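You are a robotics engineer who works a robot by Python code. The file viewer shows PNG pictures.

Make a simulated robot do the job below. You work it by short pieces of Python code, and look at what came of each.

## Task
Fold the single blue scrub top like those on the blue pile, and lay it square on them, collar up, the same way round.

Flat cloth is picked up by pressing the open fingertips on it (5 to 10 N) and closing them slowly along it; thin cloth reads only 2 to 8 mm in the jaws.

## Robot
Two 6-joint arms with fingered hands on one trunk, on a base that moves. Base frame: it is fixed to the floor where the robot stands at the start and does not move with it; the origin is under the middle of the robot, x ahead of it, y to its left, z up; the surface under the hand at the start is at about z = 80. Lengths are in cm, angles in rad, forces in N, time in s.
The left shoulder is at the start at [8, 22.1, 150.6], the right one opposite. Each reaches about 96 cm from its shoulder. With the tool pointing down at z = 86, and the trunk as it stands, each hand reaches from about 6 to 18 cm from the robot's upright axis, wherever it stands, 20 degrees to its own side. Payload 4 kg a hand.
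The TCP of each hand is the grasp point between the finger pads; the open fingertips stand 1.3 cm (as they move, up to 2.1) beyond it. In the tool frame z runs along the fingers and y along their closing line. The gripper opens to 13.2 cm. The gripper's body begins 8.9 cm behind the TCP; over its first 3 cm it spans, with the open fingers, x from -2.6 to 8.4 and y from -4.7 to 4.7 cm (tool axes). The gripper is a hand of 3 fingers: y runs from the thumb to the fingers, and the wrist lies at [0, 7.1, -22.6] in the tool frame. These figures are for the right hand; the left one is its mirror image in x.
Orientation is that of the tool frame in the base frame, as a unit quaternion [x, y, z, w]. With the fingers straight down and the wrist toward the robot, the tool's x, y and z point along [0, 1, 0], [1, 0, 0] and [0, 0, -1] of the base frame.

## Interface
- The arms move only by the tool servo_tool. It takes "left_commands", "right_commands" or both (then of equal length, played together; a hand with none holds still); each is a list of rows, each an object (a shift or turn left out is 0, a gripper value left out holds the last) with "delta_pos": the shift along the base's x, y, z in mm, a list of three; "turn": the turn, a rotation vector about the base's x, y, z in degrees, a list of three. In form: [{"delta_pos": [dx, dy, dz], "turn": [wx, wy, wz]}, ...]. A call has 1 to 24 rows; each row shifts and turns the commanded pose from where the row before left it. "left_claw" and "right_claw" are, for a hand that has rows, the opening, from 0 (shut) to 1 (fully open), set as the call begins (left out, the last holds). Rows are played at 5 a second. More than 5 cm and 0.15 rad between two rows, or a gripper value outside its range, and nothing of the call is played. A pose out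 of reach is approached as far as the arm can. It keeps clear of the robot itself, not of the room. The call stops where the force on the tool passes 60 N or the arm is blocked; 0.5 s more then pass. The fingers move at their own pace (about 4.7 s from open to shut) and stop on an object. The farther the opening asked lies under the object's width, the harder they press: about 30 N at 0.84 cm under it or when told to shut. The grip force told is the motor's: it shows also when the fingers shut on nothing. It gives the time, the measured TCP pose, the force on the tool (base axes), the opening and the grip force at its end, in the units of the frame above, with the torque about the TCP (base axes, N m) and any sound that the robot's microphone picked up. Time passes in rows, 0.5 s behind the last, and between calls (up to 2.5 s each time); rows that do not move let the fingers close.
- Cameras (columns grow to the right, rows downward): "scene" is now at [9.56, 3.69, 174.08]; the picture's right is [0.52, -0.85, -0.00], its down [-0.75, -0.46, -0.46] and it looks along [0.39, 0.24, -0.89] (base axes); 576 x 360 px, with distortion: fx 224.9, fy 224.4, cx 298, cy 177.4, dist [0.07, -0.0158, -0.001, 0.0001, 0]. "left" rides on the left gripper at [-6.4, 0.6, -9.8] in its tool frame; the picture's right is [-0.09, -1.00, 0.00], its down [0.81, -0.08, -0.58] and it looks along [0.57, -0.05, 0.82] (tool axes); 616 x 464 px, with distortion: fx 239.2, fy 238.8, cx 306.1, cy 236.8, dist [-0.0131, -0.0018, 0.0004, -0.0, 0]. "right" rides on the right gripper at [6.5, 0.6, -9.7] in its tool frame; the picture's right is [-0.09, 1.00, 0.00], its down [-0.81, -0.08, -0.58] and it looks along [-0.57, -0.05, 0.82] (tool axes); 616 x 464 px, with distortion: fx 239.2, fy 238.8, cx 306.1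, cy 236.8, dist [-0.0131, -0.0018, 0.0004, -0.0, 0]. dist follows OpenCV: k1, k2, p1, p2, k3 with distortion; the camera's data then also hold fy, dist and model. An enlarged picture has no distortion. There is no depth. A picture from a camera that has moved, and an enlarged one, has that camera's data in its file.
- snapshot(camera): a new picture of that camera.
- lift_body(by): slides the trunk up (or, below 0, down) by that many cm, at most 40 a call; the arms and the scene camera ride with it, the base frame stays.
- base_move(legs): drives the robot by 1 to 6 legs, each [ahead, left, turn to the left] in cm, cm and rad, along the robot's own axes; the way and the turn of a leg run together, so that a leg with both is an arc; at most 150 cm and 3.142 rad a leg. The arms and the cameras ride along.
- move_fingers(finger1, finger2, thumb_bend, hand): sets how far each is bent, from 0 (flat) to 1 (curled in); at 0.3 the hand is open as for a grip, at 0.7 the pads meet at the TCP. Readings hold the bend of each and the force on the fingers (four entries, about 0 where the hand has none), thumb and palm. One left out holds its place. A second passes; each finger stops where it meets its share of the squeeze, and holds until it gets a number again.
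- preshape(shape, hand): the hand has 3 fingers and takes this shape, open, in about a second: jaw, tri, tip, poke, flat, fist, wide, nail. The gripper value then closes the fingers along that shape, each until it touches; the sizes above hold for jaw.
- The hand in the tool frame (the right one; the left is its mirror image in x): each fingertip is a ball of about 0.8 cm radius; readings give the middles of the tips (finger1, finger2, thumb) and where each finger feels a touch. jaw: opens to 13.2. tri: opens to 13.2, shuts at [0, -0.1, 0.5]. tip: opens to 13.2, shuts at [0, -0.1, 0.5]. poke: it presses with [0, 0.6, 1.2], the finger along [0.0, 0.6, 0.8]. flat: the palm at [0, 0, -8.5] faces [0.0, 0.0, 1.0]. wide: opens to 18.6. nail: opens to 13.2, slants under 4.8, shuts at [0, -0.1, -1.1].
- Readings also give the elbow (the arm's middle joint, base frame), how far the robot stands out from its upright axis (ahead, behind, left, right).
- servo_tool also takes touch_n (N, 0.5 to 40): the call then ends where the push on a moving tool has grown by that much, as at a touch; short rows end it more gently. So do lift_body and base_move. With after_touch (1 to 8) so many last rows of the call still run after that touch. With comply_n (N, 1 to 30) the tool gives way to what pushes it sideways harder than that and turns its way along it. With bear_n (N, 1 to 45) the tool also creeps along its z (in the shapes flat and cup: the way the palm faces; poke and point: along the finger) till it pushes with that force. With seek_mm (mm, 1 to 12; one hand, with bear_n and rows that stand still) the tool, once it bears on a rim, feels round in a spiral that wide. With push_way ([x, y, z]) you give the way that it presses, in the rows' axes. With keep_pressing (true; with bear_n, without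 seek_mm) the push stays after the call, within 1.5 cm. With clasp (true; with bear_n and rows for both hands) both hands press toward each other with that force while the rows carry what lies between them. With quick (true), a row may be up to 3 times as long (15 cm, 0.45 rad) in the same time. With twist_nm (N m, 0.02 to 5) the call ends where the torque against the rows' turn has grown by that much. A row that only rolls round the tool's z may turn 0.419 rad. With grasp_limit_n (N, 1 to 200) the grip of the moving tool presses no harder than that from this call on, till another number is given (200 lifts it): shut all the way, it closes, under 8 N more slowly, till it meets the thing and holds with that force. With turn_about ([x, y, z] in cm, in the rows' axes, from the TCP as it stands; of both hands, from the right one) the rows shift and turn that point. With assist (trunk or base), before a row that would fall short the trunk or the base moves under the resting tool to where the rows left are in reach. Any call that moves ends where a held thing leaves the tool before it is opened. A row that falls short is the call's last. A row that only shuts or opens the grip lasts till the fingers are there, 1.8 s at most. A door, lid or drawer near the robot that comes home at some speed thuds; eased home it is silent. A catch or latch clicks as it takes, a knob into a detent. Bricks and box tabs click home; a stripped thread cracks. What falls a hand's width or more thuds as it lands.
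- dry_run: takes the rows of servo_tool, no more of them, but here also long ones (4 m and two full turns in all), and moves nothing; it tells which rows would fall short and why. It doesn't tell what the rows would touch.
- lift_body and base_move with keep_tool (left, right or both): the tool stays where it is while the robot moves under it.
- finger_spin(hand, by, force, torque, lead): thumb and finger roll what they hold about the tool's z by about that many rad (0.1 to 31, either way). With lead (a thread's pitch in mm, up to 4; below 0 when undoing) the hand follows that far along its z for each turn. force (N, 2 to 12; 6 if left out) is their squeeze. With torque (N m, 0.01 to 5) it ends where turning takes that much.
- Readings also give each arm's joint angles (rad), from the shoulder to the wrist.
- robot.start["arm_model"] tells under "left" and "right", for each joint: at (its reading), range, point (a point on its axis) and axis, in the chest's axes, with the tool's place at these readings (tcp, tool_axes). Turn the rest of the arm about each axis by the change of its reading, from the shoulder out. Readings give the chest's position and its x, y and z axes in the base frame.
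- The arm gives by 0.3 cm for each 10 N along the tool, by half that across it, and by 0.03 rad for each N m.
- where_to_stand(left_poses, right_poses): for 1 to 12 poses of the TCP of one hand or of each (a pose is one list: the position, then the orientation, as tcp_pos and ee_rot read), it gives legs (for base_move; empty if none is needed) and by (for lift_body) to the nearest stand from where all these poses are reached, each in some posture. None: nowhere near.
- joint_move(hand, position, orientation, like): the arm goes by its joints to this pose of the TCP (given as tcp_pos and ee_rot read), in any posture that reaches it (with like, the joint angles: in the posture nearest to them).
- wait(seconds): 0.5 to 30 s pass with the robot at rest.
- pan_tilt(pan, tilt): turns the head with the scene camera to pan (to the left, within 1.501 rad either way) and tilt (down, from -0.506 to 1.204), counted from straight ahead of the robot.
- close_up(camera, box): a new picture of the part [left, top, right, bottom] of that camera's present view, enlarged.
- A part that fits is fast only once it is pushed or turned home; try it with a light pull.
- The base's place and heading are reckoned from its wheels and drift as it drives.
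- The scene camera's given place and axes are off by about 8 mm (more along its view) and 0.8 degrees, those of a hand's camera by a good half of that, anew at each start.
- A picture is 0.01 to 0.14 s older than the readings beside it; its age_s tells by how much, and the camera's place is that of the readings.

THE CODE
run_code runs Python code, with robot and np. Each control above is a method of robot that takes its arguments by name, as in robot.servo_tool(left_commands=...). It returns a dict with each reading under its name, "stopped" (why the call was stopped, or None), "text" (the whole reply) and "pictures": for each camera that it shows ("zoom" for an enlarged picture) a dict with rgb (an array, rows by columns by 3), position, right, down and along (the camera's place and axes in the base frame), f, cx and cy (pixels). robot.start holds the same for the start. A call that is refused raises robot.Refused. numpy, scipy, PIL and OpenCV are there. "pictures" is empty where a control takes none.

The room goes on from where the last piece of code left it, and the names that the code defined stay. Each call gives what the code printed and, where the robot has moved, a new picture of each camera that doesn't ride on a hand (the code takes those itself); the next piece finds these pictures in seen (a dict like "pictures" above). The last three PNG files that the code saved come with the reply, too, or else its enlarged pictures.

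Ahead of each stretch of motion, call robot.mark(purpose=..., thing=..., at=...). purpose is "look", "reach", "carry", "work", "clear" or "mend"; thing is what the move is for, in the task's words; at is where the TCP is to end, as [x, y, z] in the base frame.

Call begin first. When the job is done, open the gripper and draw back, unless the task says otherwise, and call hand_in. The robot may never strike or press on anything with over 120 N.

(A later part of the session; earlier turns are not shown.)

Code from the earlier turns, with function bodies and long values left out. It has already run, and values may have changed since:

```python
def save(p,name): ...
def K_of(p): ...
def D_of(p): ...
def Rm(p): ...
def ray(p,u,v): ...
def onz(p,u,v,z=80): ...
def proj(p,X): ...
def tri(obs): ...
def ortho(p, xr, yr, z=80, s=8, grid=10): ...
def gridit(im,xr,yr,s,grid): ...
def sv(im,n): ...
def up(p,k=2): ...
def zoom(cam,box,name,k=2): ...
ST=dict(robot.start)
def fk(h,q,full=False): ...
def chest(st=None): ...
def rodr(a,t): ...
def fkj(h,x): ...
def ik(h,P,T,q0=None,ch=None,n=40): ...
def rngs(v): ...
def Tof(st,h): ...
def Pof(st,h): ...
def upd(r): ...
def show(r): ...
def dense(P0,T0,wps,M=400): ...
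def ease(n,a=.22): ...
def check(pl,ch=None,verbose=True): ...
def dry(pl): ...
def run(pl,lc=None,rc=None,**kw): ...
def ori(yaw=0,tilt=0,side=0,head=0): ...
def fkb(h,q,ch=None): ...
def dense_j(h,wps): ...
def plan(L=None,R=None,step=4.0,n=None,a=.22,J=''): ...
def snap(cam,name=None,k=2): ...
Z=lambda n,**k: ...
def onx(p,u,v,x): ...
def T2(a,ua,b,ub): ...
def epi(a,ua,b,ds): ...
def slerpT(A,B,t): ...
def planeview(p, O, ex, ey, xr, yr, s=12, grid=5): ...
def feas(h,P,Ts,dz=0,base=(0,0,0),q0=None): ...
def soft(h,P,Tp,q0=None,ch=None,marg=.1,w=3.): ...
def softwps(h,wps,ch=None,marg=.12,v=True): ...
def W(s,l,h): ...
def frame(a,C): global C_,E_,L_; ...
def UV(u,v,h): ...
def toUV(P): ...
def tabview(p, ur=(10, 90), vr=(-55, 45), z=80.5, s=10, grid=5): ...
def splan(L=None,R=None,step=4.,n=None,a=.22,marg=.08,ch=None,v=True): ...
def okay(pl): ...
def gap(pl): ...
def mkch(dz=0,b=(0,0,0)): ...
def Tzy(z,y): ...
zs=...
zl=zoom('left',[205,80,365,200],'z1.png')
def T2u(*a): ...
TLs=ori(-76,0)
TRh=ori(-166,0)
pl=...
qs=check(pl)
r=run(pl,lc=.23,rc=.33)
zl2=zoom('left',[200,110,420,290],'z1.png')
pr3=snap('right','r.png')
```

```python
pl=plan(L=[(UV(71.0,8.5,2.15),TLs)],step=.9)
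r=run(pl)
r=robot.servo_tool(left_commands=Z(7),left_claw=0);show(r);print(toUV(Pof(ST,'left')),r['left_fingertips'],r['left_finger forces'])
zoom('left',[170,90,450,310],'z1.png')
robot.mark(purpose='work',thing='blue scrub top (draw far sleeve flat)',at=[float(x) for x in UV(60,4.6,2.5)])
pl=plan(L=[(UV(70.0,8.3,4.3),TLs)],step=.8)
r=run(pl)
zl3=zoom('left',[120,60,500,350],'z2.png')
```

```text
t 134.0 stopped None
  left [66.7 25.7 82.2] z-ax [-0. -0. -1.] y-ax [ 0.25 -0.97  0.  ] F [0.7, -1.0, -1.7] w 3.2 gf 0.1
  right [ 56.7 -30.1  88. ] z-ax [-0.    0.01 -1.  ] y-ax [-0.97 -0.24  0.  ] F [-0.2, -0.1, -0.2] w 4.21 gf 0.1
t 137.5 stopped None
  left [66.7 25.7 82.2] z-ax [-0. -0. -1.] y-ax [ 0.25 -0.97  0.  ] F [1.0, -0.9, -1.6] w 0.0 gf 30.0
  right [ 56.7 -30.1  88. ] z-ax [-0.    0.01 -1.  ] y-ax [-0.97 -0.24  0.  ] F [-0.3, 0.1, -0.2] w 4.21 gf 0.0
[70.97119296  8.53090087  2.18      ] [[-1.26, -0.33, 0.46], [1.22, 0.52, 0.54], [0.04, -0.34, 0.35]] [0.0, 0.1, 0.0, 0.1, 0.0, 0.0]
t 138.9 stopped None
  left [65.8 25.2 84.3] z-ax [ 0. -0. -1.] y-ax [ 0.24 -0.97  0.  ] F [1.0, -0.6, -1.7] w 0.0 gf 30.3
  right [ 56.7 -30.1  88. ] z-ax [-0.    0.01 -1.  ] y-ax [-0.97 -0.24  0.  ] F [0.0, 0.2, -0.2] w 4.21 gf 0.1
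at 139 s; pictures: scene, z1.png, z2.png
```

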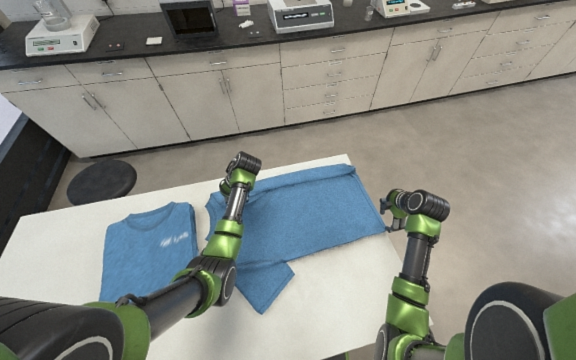

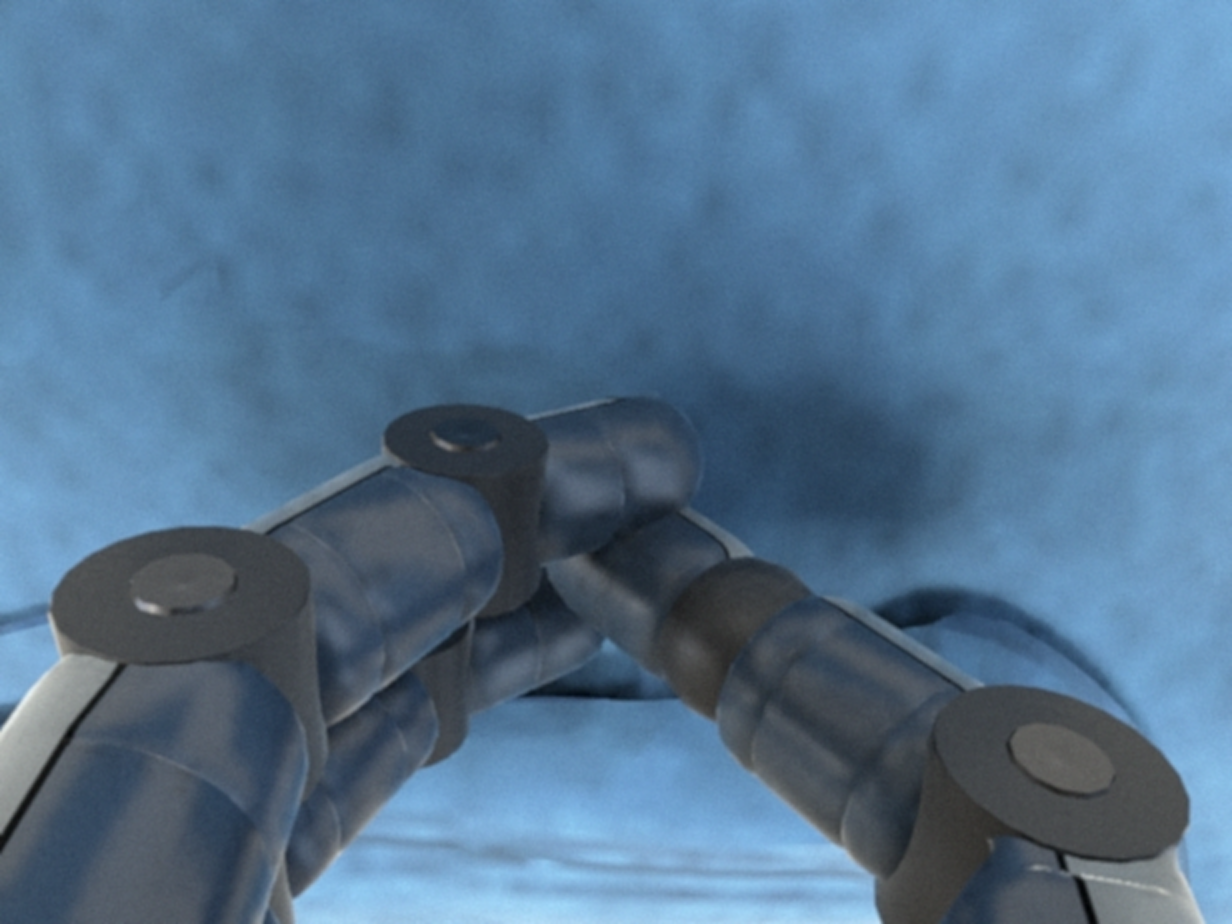

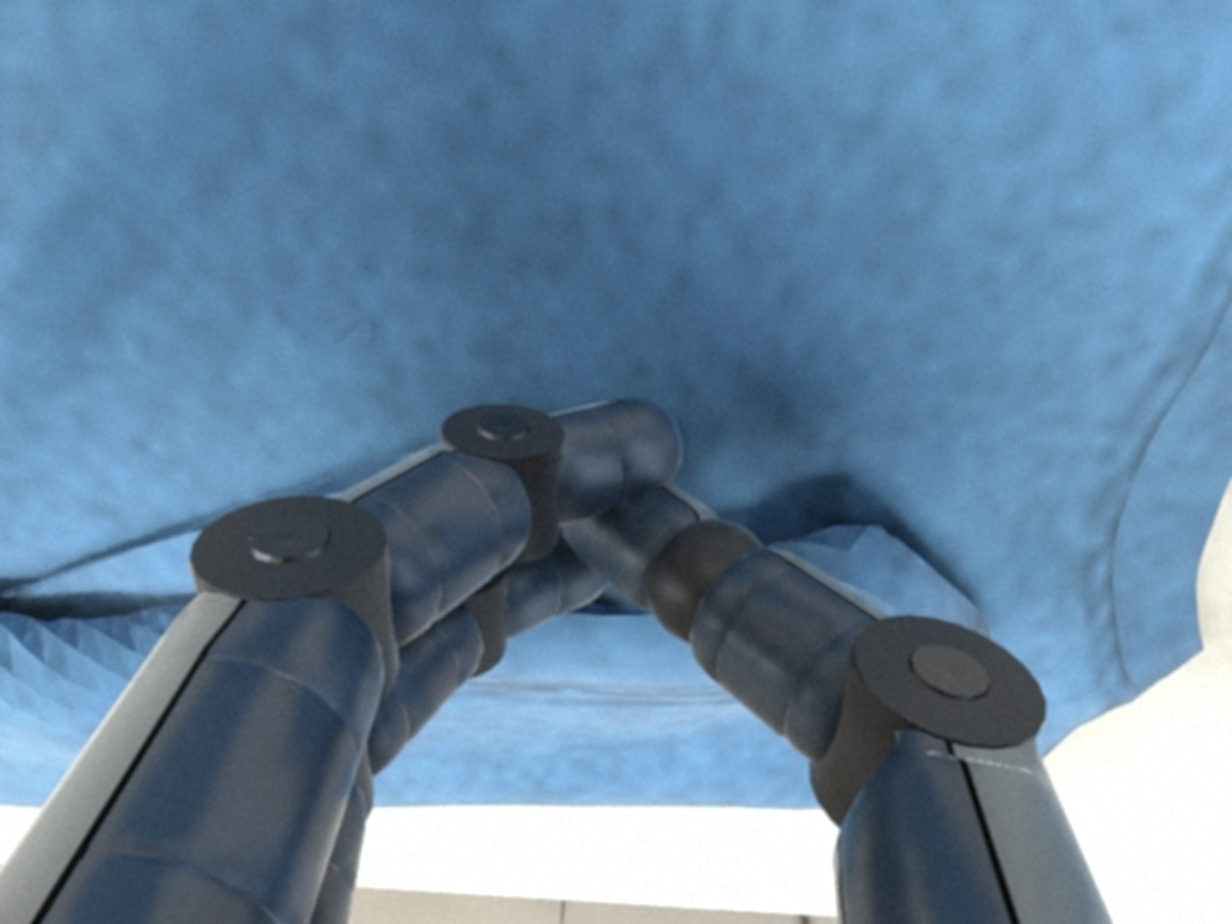

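```python
pl=plan(L=[(UV(66.3,7.0,4.6),TLs)],step=1.2)
r=run(pl)
zl3=zoom('left',[120,120,500,410],'z2.png')
```

```text
t 141.9 stopped None
  left [62.6 23.  84.6] z-ax [ 0.    0.01 -1.  ] y-ax [ 0.25 -0.97 -0.01] F [1.3, -0.4, -1.7] w 0.0 gf 29.9
  right [ 56.7 -30.1  88. ] z-ax [-0.    0.01 -1.  ] y-ax [-0.97 -0.24  0.  ] F [-0.2, -0.1, -0.2] w 4.21 gf 0.2
at 142 s; pictures: scene, z2.png
```

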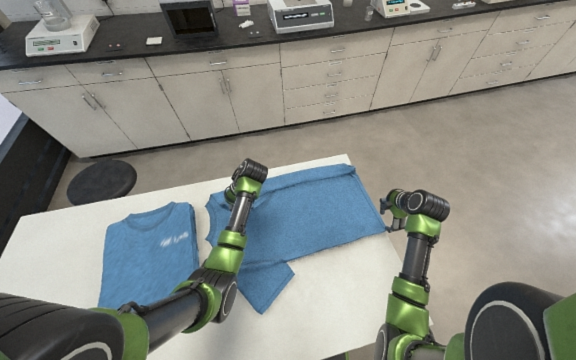

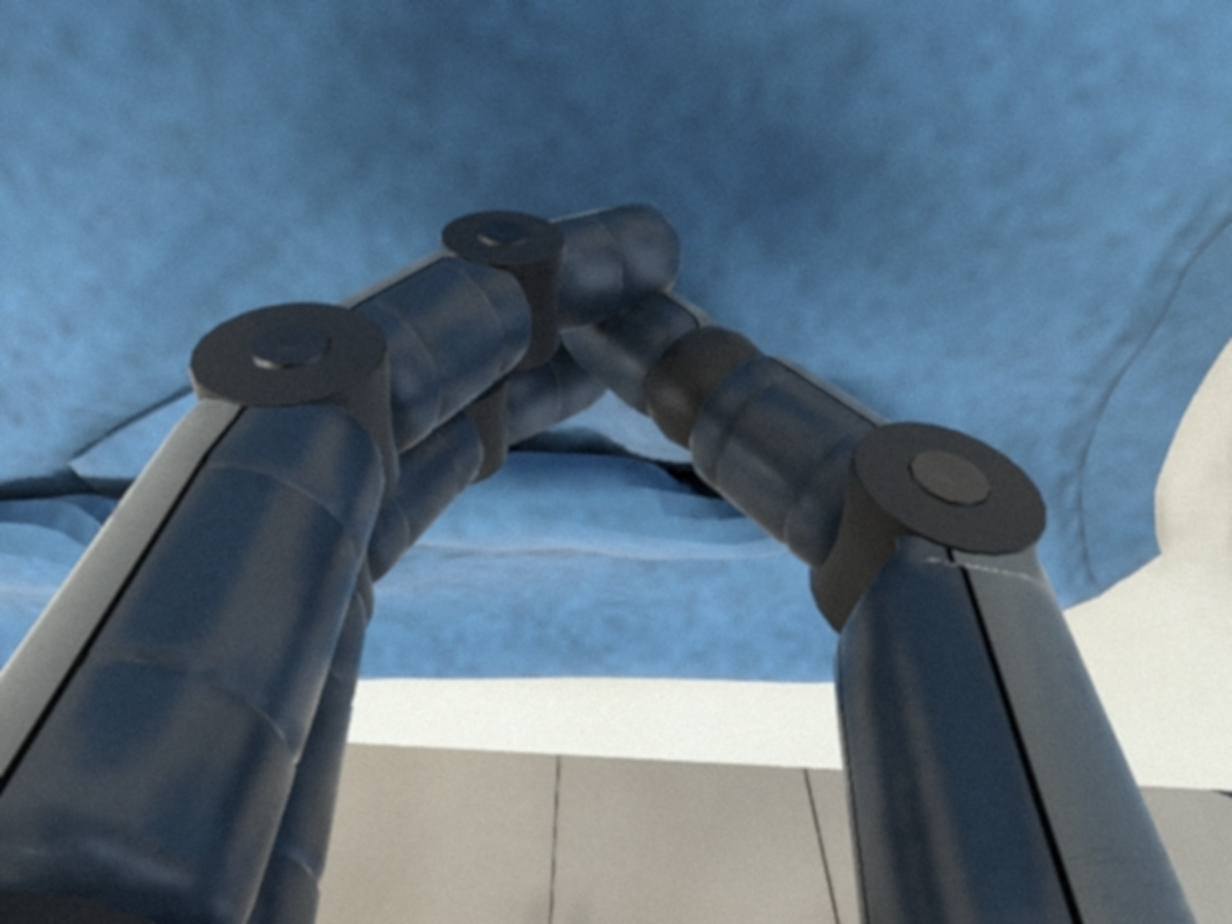

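```python
pl=plan(L=[(UV(62.5,5.4,4.0),TLs),(UV(60.0,4.6,2.8),TLs)],step=1.3)
r=run(pl)
zl3=zoom('left',[60,120,560,440],'z2.png');zt=zoom('scene',[190,160,330,260],'z1.png');pr3=snap('right','r.png')
```

```text
t 143.4 stopped None
  left [59.9 21.  84. ] z-ax [ 0. -0. -1.] y-ax [ 0.24 -0.97  0.  ] F [0.9, -0.6, -1.6] w 0.0 gf 30.4
  right [ 56.6 -30.1  88. ] z-ax [-0.    0.01 -1.  ] y-ax [-0.97 -0.24  0.  ] F [-0.2, 0.0, -0.3] w 4.21 gf 0.1
at 144 s; pictures: scene, z2.png, z1.png, r.png
```

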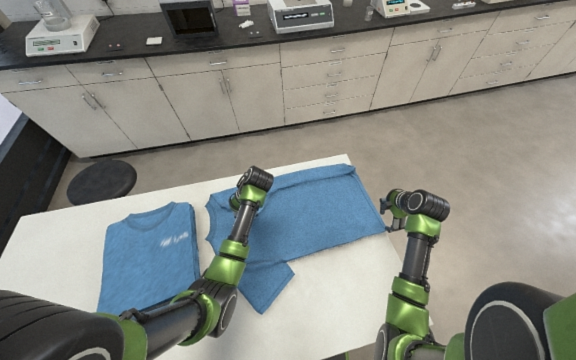

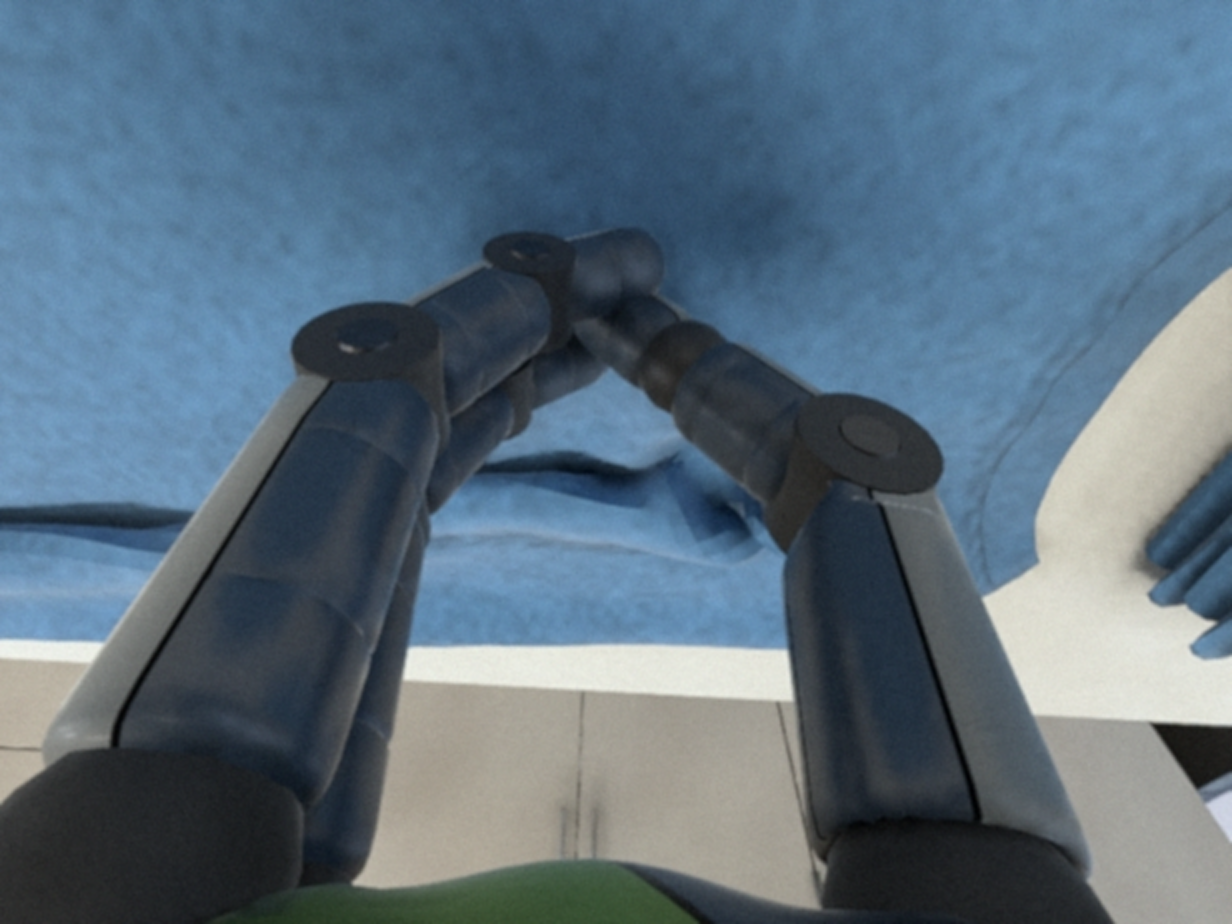

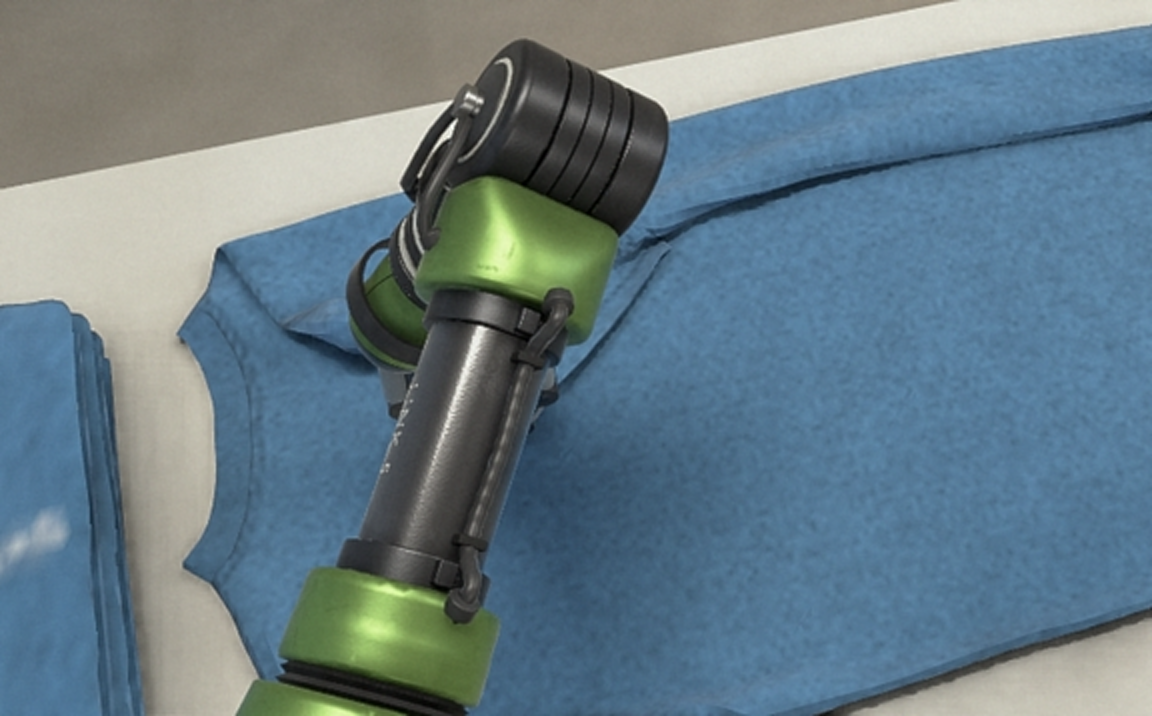

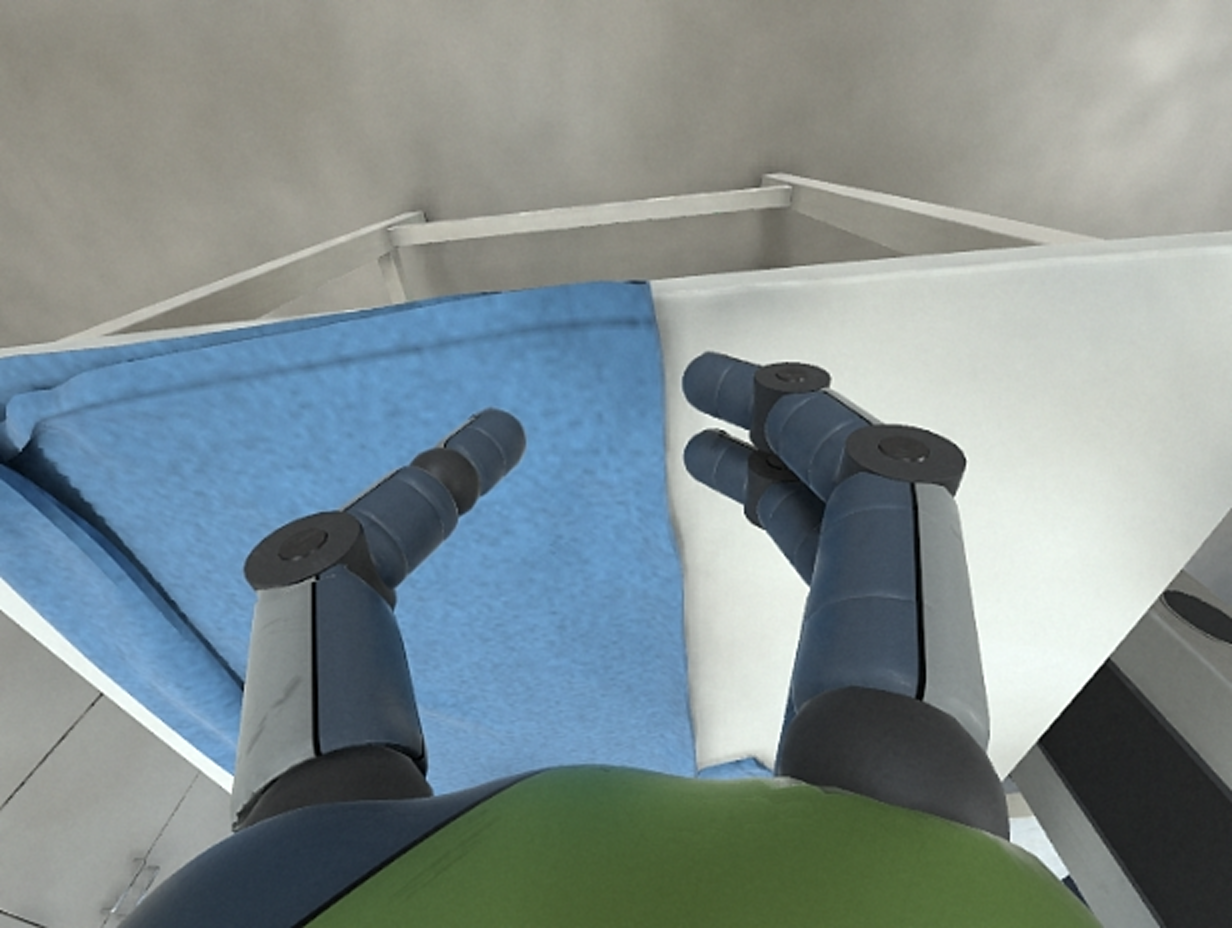

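```python
print(r['text'][-900:]);print(r['left_joint angles'],len(pl['left']['rows']),toUV(Pof(ST,'left')));check(pl)
```

```text
: joint 5 at its end (1 is at the shoulder); short by 1.4 cm and 0.0 rad)
right_tcp_pos: [56.64, -30.08, 88.04]
right_ee_rot: [0.786, -0.618, -0.003, -0.001]
right_ft_force: [-0.2, 0.0, -0.3]
right_wrist_torque: [0.02, -0.03, 0.0]
right_grip_width: 4.21
right_gripper_force: 0.1
right_shape: jaw
right_bend: [0.57, 0.57, 0.57]
right_finger forces: [0.0, 0.1, 0.0, 0.1, 0.1, 0.0]
right_fingertips: [[1.18, 2.98, 0.57], [-1.19, 3.0, 0.67], [0.1, -3.15, 0.43]]
right_joint angles: [0.367, -0.098, 0.0, 2.005, 0.393, -1.326, 2.55]
right_elbow: [18.4, -19.5, 103.0]
left joints allow a turn about the tool's z of: [1.745, 0.0]
trunk travel left (down, up): [-65.9, 18.1]
robot x, y, heading: [10.67, 2.91, -0.009]
stands out: [56.0, 29.0, 31.0, 42.0]
chest position: [10.74, 2.58, 140.66]
chest axes: [[1.0, -0.0073, -0.0017], [0.0073, 1.0, 0.0004], [0.0017, -0.0004, 1.0]]
head pan, tilt: [-0.002, 0.949]
[-0.234, 0.157, 0.0, 1.595, -0.682, -2.014, -1.311] 6 [63.17988283  5.62332689  4.05      ]
left rows 6 bad [(4, np.float64(0.4)), (5, np.float64(0.5)), (6, np.float64(0.5))] maxdq 0.09 qend [-0.28  0.1   0.    1.62 -0.66 -2.01 -1.24]
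at 144 s; pictures: none, as the robot has not moved
```

```python
def run(pl,lc=None,rc=None,**kw):
    n=len(next(iter(pl.values()))['rows']);k=int(np.ceil(n/24));m=int(np.ceil(n/k))
    for d in pl.values():
        assert max(np.linalg.norm(x['turn']) for x in d['rows'])<8.55 and max(np.linalg.norm(x['delta_pos']) for x in d['rows'])<50,'row too long'
    for i in range(0,n,m):
        a={h+'_commands':d['rows'][i:i+m] for h,d in pl.items()}
        if lc is not None:a['left_claw']=lc
        if rc is not None:a['right_claw']=rc
        r=robot.servo_tool(**a,**kw);upd(r)
        sh=[l for l in r['text'].split('\n') if 'short' in l]
        if sh: print('SHORT',sh)
        if r['stopped'] or sh: break
    show(r);print('  UV',toUV(Pof(ST,'left')).round(1),toUV(Pof(ST,'right')).round(1));return r
pl=plan(L=[(UV(59.0,4.2,2.7),ori(-76,18))],step=1.2);check(pl)
if okay(pl):
    r=run(pl)
    zl3=zoom('left',[60,120,560,440],'z2.png');zt=zoom('scene',[190,160,330,260],'z1.png')
```

```text
left rows 8 bad [] maxdq 0.05 qend [-0.37 -0.09  0.    1.82 -0.69 -1.84 -0.99]
t 145.8 stopped None
  left [56.1 18.5 82.6] z-ax [ 0.31 -0.   -0.95] y-ax [ 0.23 -0.97  0.08] F [1.0, -0.7, -1.5] w 0.0 gf 30.4
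  right [ 56.7 -30.1  88. ] z-ax [-0.    0.01 -1.  ] y-ax [-0.97 -0.24  0.  ] F [-0.2, 0.3, -0.1] w 4.21 gf 0.0
  UV [58.9  4.2  2.6] [ 47.6 -43.1   8. ]
at 146 s; pictures: scene, z2.png, z1.png
```

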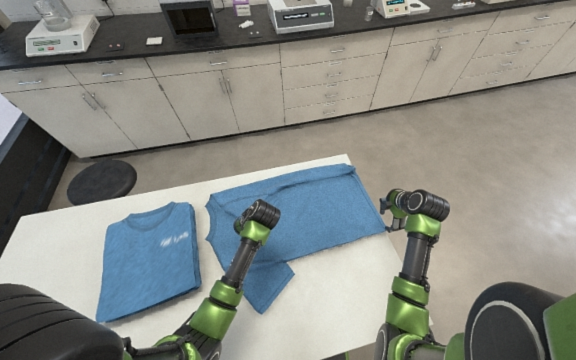

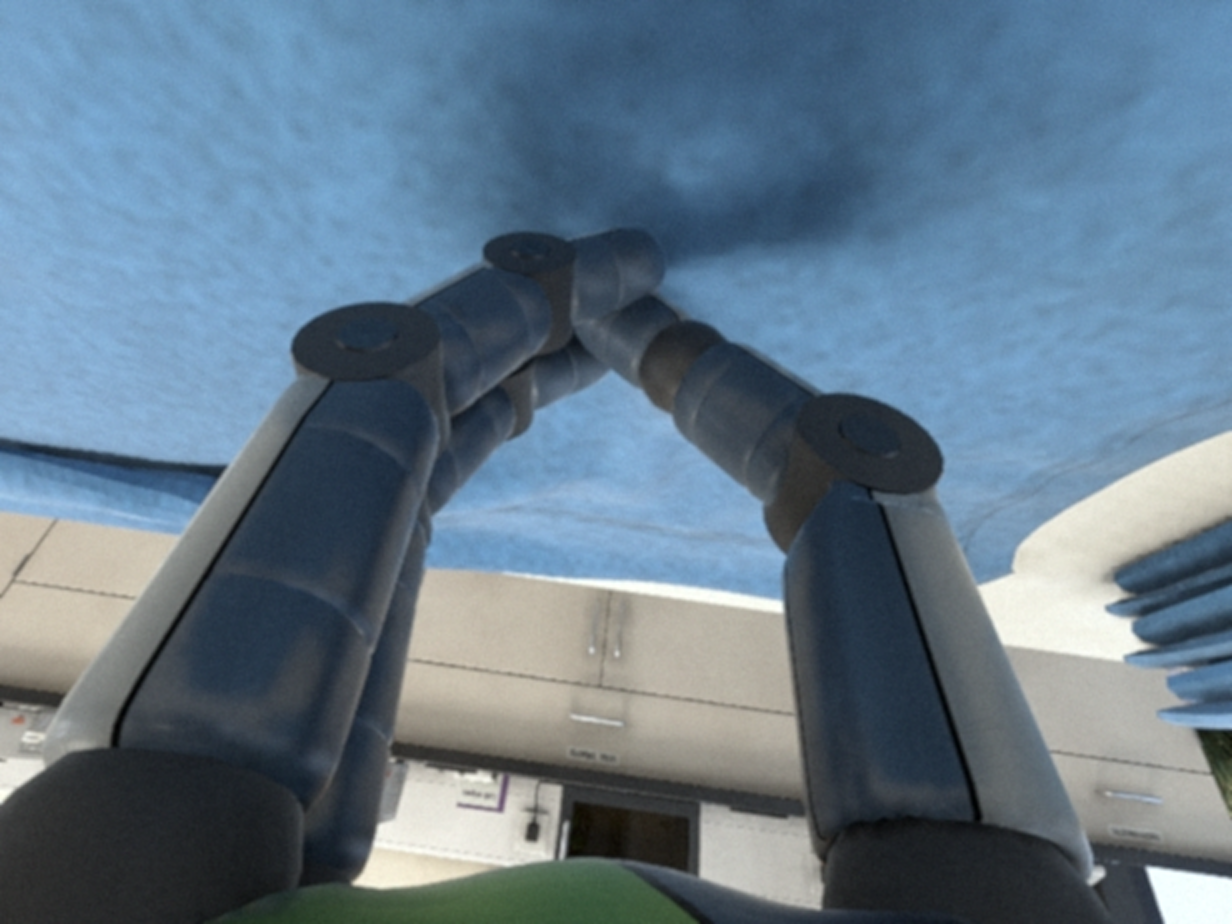

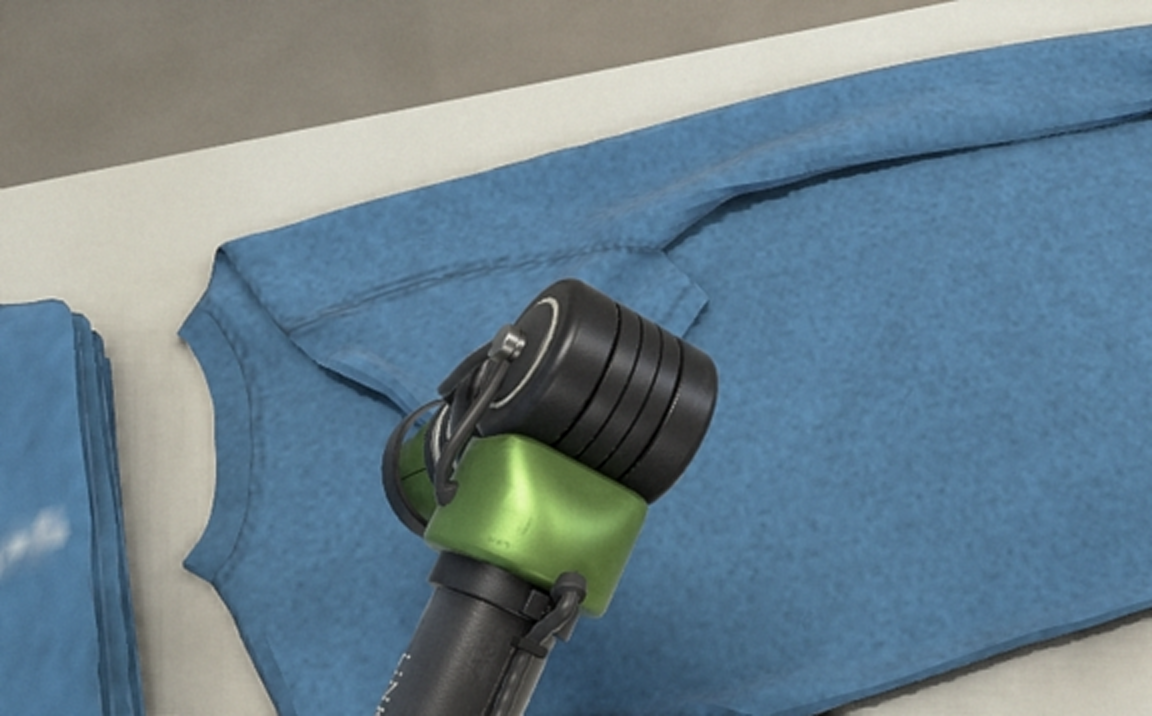

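```python
for yaw in (104,120,134,160):
    o=[]
    for P in (UV(33.5,7,1.5),UV(44,7,12),UV(54.4,7,22),UV(65,7,12),UV(75,7,3)):
        q,T,e,an=soft('left',P,ori(yaw,0),q0=[-.5,-.4,0,2,.5,-1.2,2],marg=.08);o.append('%.1f/%2.0f'%(e,an))
        if P[2]<82:q00=q
    print(yaw,o,q00.round(2),fkb('left',q00)[2].round(0)[[2,4]].tolist())
o=[]
for P in (UV(47.5,-43,1.5),UV(55,-43,9),UV(62.5,-43,2.5)):
    q,T,e,an=soft('right',P,ori(-166,0),marg=.08);o.append('%.1f/%2.0f'%(e,an))
print(o)
pl=plan(L=[(UV(56,5,9),ori(-60,25)),(UV(46,7,12),ori(30,35)),(UV(33.5,7.3,7),ori(134,0))],J='L')
qs=check(pl);print(okay(pl));print(np.array([toUV(p) for p in pl['left']['P']]).round(0)[::2].tolist())
```

```text
104 ['0.0/ 0', '0.0/ 0', '0.0/ 7', '0.0/ 0', '0.0/ 0'] [-0.24 -0.75  0.    2.24  0.66 -1.2   1.91] [[-4.0, 30.0, 111.0], [29.0, 22.0, 104.0]]
120 ['0.0/ 0', '0.0/ 0', '0.0/ 0', '0.0/ 0', '0.0/ 0'] [-0.36 -0.79  0.    2.25  0.52 -0.95  2.27] [[-4.0, 33.0, 112.0], [27.0, 21.0, 104.0]]
134 ['0.0/ 0', '0.0/ 0', '0.0/ 0', '0.0/ 0', '0.0/ 0'] [-0.53 -0.82  0.    2.26  0.25 -0.78  2.76] [[-3.0, 37.0, 112.0], [26.0, 20.0, 104.0]]
160 ['0.0/12', '0.0/ 5', '0.0/ 2', '0.0/ 0', '0.0/ 0'] [-0.34 -0.85  0.    2.25  0.33 -0.69  2.92] [[-6.0, 33.0, 113.0], [25.0, 22.0, 103.0]]
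['0.0/ 0', '0.0/ 0', '0.0/ 0']
IK miss left [53.06240266 18.58444036 89.        ] 0.6 [-0.39 -0.19  0.    2.09 -0.62 -2.01 -0.76]
left rows 33 bad [] maxdq 0.16 qend [-0.51 -0.85  0.    2.43  0.24 -0.91  2.77]
True
[[59.0, 4.0, 3.0], [58.0, 4.0, 5.0], [57.0, 5.0, 8.0], [56.0, 5.0, 10.0], [54.0, 5.0, 11.0], [52.0, 4.0, 12.0], [50.0, 4.0, 13.0], [49.0, 5.0, 13.0], [47.0, 6.0, 12.0], [45.0, 9.0, 11.0], [43.0, 11.0, 10.0], [41.0, 12.0, 9.0], [39.0, 13.0, 8.0], [37.0, 12.0, 7.0], [35.0, 11.0, 7.0], [34.0, 9.0, 7.0], [34.0, 8.0, 7.0]]
at 146 s; pictures: scene
```

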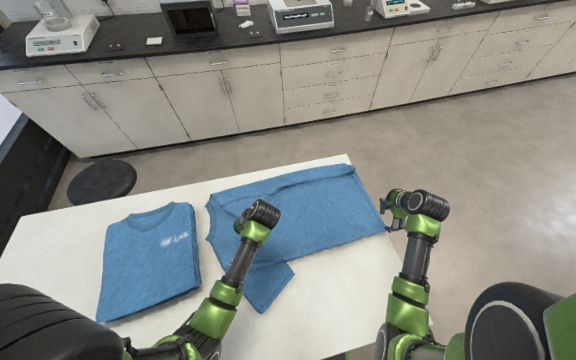

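```python
robot.mark(purpose='clear',thing='blue scrub top (far sleeve)',at=[float(x) for x in UV(57,4.6,8)])
r=robot.servo_tool(left_commands=[dict(delta_pos=[0,0,.5])]*3+[dict(delta_pos=[0,0,3])],left_claw=.33);upd(r)
robot.mark(purpose='reach',thing='blue scrub top (near sleeve tip and hem corner)',at=[float(x) for x in UV(33.5,7.3,1.5)])
TLn=ori(122,0)
pl=plan(L=[(UV(56,5,8),ori(-60,30)),(UV(45,7,12),ori(30,35)),(UV(33.5,7.3,7),TLn)],J='L')
qs=check(pl)
if okay(pl):
    r=run(pl)
    pl3=snap('left','l.png');zs=zoom('scene',[170,140,410,340],'z1.png');sv(tabview(zs,ur=(25,95),z=81,s=12),'o1.png')
```

```text
left rows 31 bad [] maxdq 0.14 qend [-0.36 -0.83  0.    2.42  0.47 -1.05  2.37]
t 155.9 stopped None
  left [30.7 15.3 86.9] z-ax [ 0. -0. -1.] y-ax [-0.53  0.85 -0.  ] F [-0.1, 1.2, 0.5] w 4.42 gf 0.0
  right [ 56.6 -30.   88.1] z-ax [-0.  0. -1.] y-ax [-0.97 -0.24  0.  ] F [0.2, 0.1, 0.0] w 4.21 gf 0.0
  UV [33.5  7.3  6.9] [ 47.5 -43.    8.1]
at 156 s; pictures: scene, l.png, z1.png, o1.png
```

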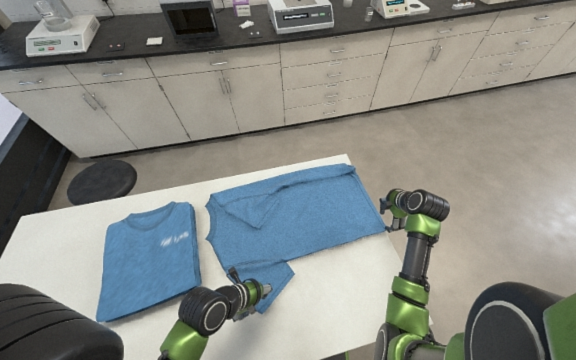

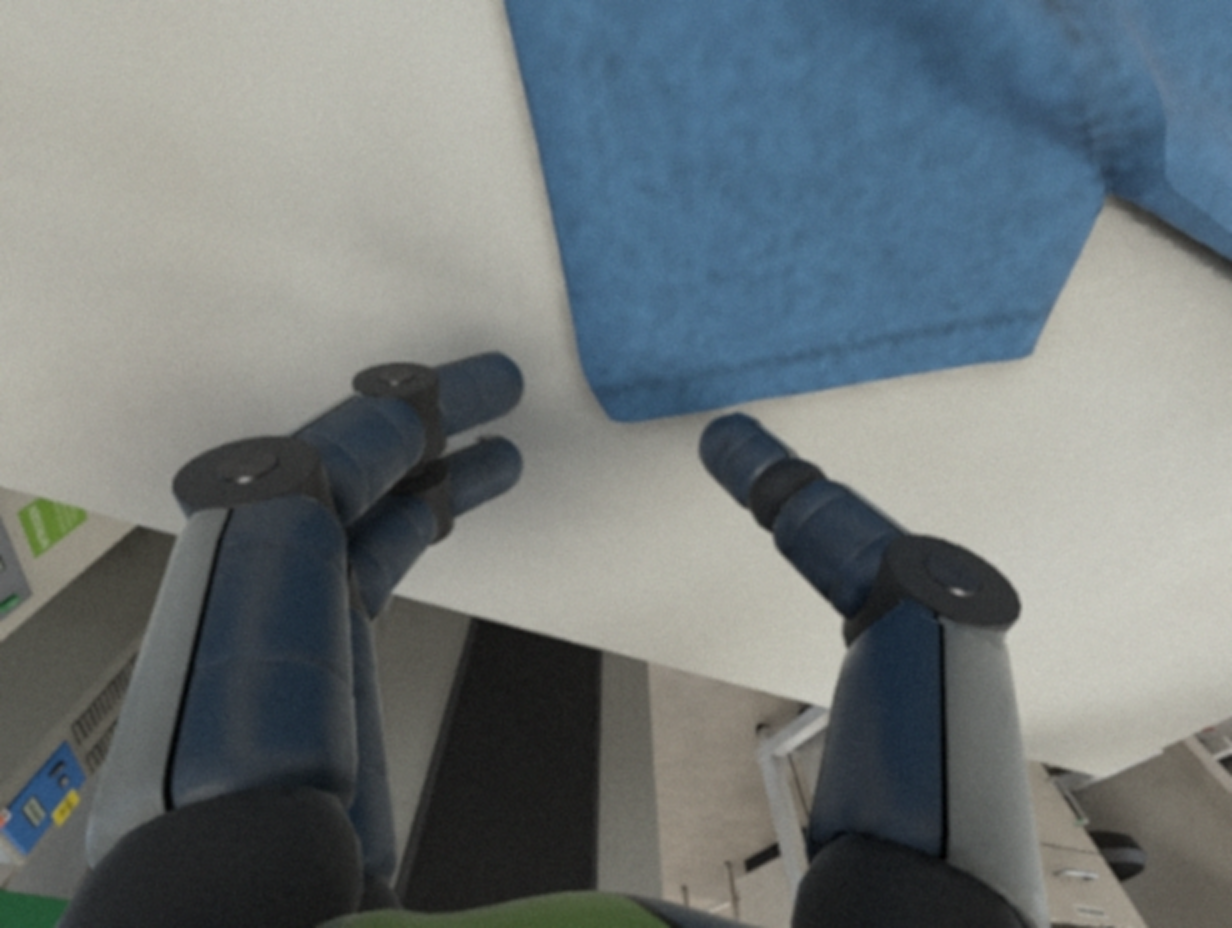

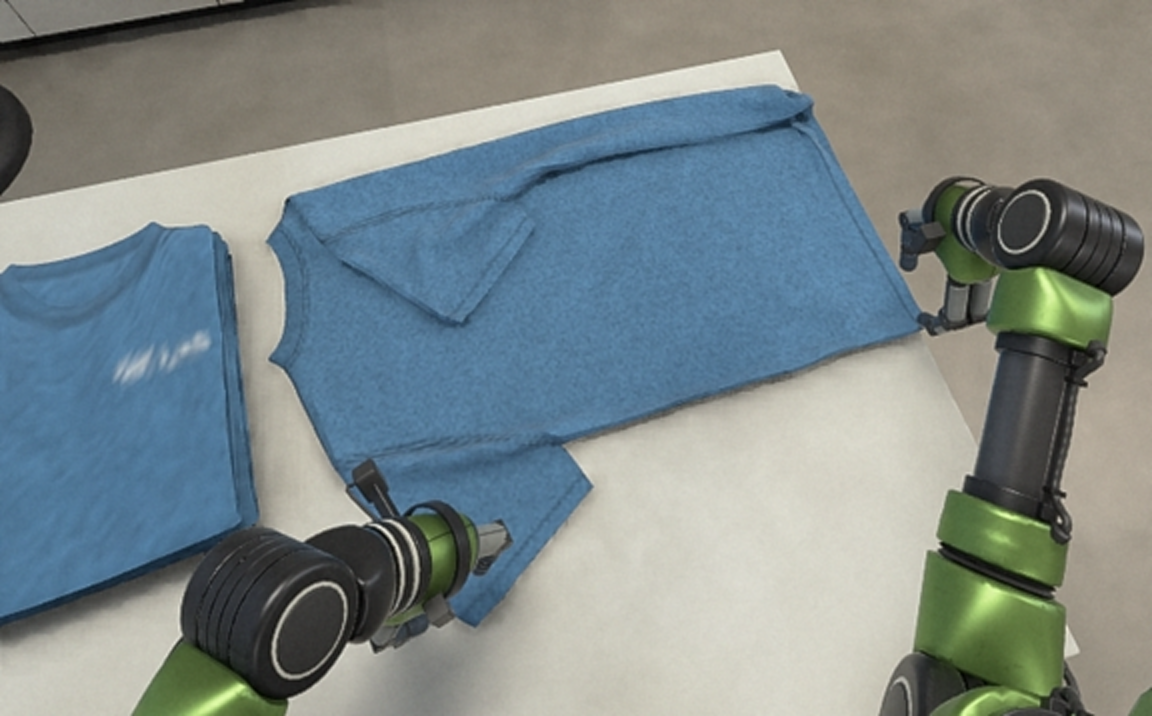

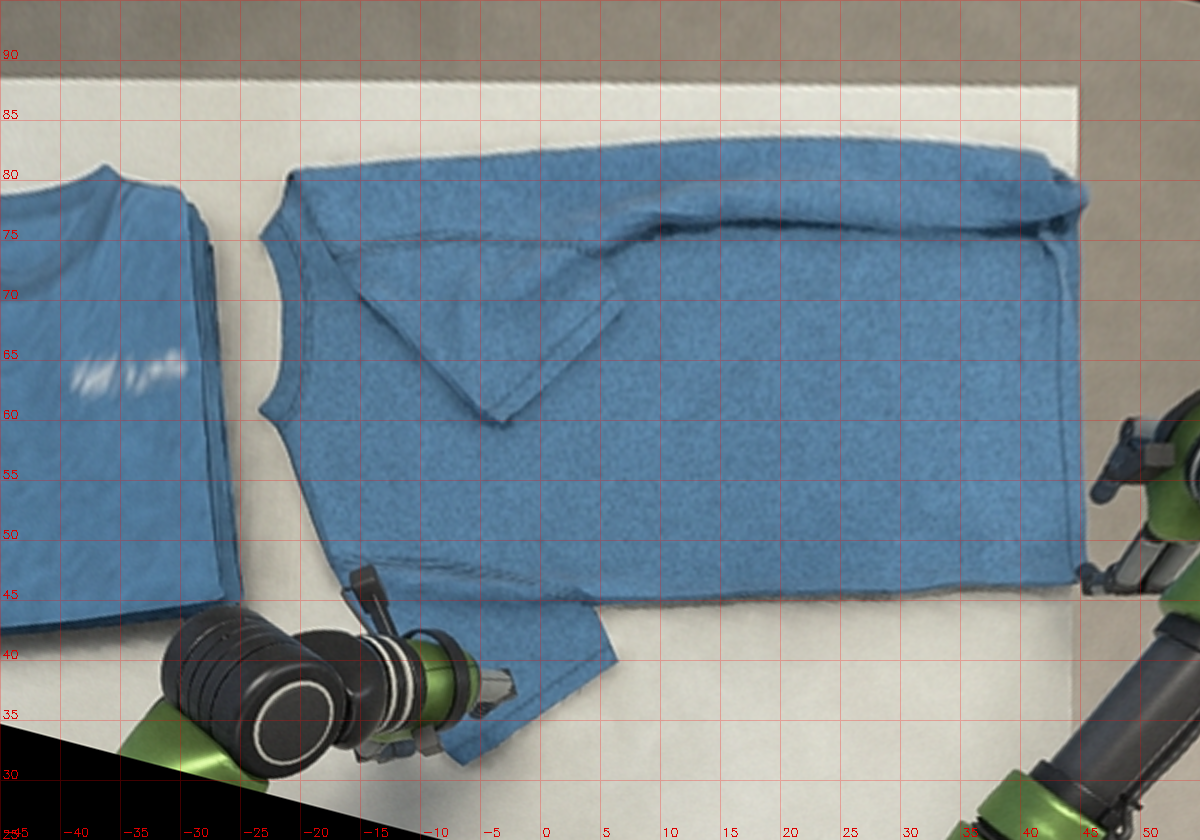

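```python
for uv in[(615,420),(585,370),(540,170),(1030,355),(1108,197)]: print(uv,toUV(onz(pl3,uv[0]/2,uv[1]/2,80.6)).round(1))
pr3=snap('right')
for uv in[(650,282),(658,340),(668,480)]: print(uv,toUV(onz(pr3,uv[0]/2,uv[1]/2,80.6)).round(1))
print(ST['left_fingertips'],ST['right_fingertips'],ST['left_ft_force'],ST['right_ft_force'])
```

```text
(615, 420) [31.2  6.3  0.6]
(585, 370) [32.7  8.1  0.6]
(540, 170) [37.9 11.5  0.6]
(1030, 355) [39.5 -6.4  0.6]
(1108, 197) [44.1 -4.3  0.6]
(650, 282) [ 46.  -45.4   0.6]
(658, 340) [ 45.8 -43.3   0.6]
(668, 480) [ 45.7 -36.9   0.6]
[[-1.21, 2.89, 0.48], [1.16, 2.99, 0.49], [0.02, -3.1, 0.46]] [[1.18, 2.98, 0.57], [-1.19, 3.0, 0.67], [0.1, -3.15, 0.43]] [-0.1, 1.2, 0.5] [0.2, 0.1, 0.0]
at 156 s; pictures: none, as the robot has not moved
```

```python
pl=plan(L=[(UV(34.0,7.4,1.9),TLn)],R=[(UV(47.1,-43.0,1.9),ori(-166,0))],step=1.5)
r=run(pl,lc=.24,rc=.24)
r=robot.servo_tool(left_commands=Z(4),right_commands=Z(4),bear_n=5);show(r);print(Pof(ST,'left'),Pof(ST,'right'))
r=robot.servo_tool(left_commands=Z(7),right_commands=Z(7),left_claw=0,right_claw=0,bear_n=5);show(r);print(Pof(ST,'left'),Pof(ST,'right'),r['left_fingertips'],r['right_fingertips'])
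zoom('left',[170,90,450,310],'z1.png');zoom('right',[170,90,450,310],'z2.png');
```

```text
t 157.4 stopped None
  left [31.2 15.5 82. ] z-ax [ 0. -0. -1.] y-ax [-0.53  0.85 -0.  ] F [0.2, 0.8, 0.2] w 3.2 gf 0.0
  right [ 56.2 -30.1  81.8] z-ax [ 0. -0. -1.] y-ax [-0.97 -0.24 -0.  ] F [-0.4, 0.3, 0.0] w 3.12 gf 0.1
  UV [34.   7.4  2. ] [ 47.1 -43.    1.8]
t 158.9 stopped None
  left [31.2 15.4 81.5] z-ax [ 0.   -0.01 -1.  ] y-ax [-0.53  0.85 -0.01] F [-0.2, 0.9, 3.6] w 3.2 gf 0.0
  right [ 56.2 -30.1  81.6] z-ax [ 0.01 -0.   -1.  ] y-ax [-0.97 -0.25 -0.01] F [0.2, 0.5, 4.9] w 3.15 gf 0.0
[31.17 15.45 81.48] [ 56.25 -30.14  81.55]
t 163.1 stopped None
  left [31.2 15.5 81.5] z-ax [ 0. -0. -1.] y-ax [-0.53  0.85 -0.  ] F [0.8, 1.6, 5.7] w 0.0 gf 30.3
  right [ 56.2 -30.1  81.5] z-ax [ 0.01 -0.   -1.  ] y-ax [-0.97 -0.25 -0.01] F [0.6, 0.6, 4.5] w 0.0 gf 30.0
[31.15 15.49 81.48] [ 56.22 -30.11  81.54] [[-1.21, 0.26, 0.54], [1.21, 0.21, 0.45], [-0.06, -1.04, 0.34]] [[1.17, 0.46, 0.49], [-1.26, 0.48, 0.57], [0.0, -0.9, 0.29]]
at 165 s; pictures: scene, z1.png, z2.png
```

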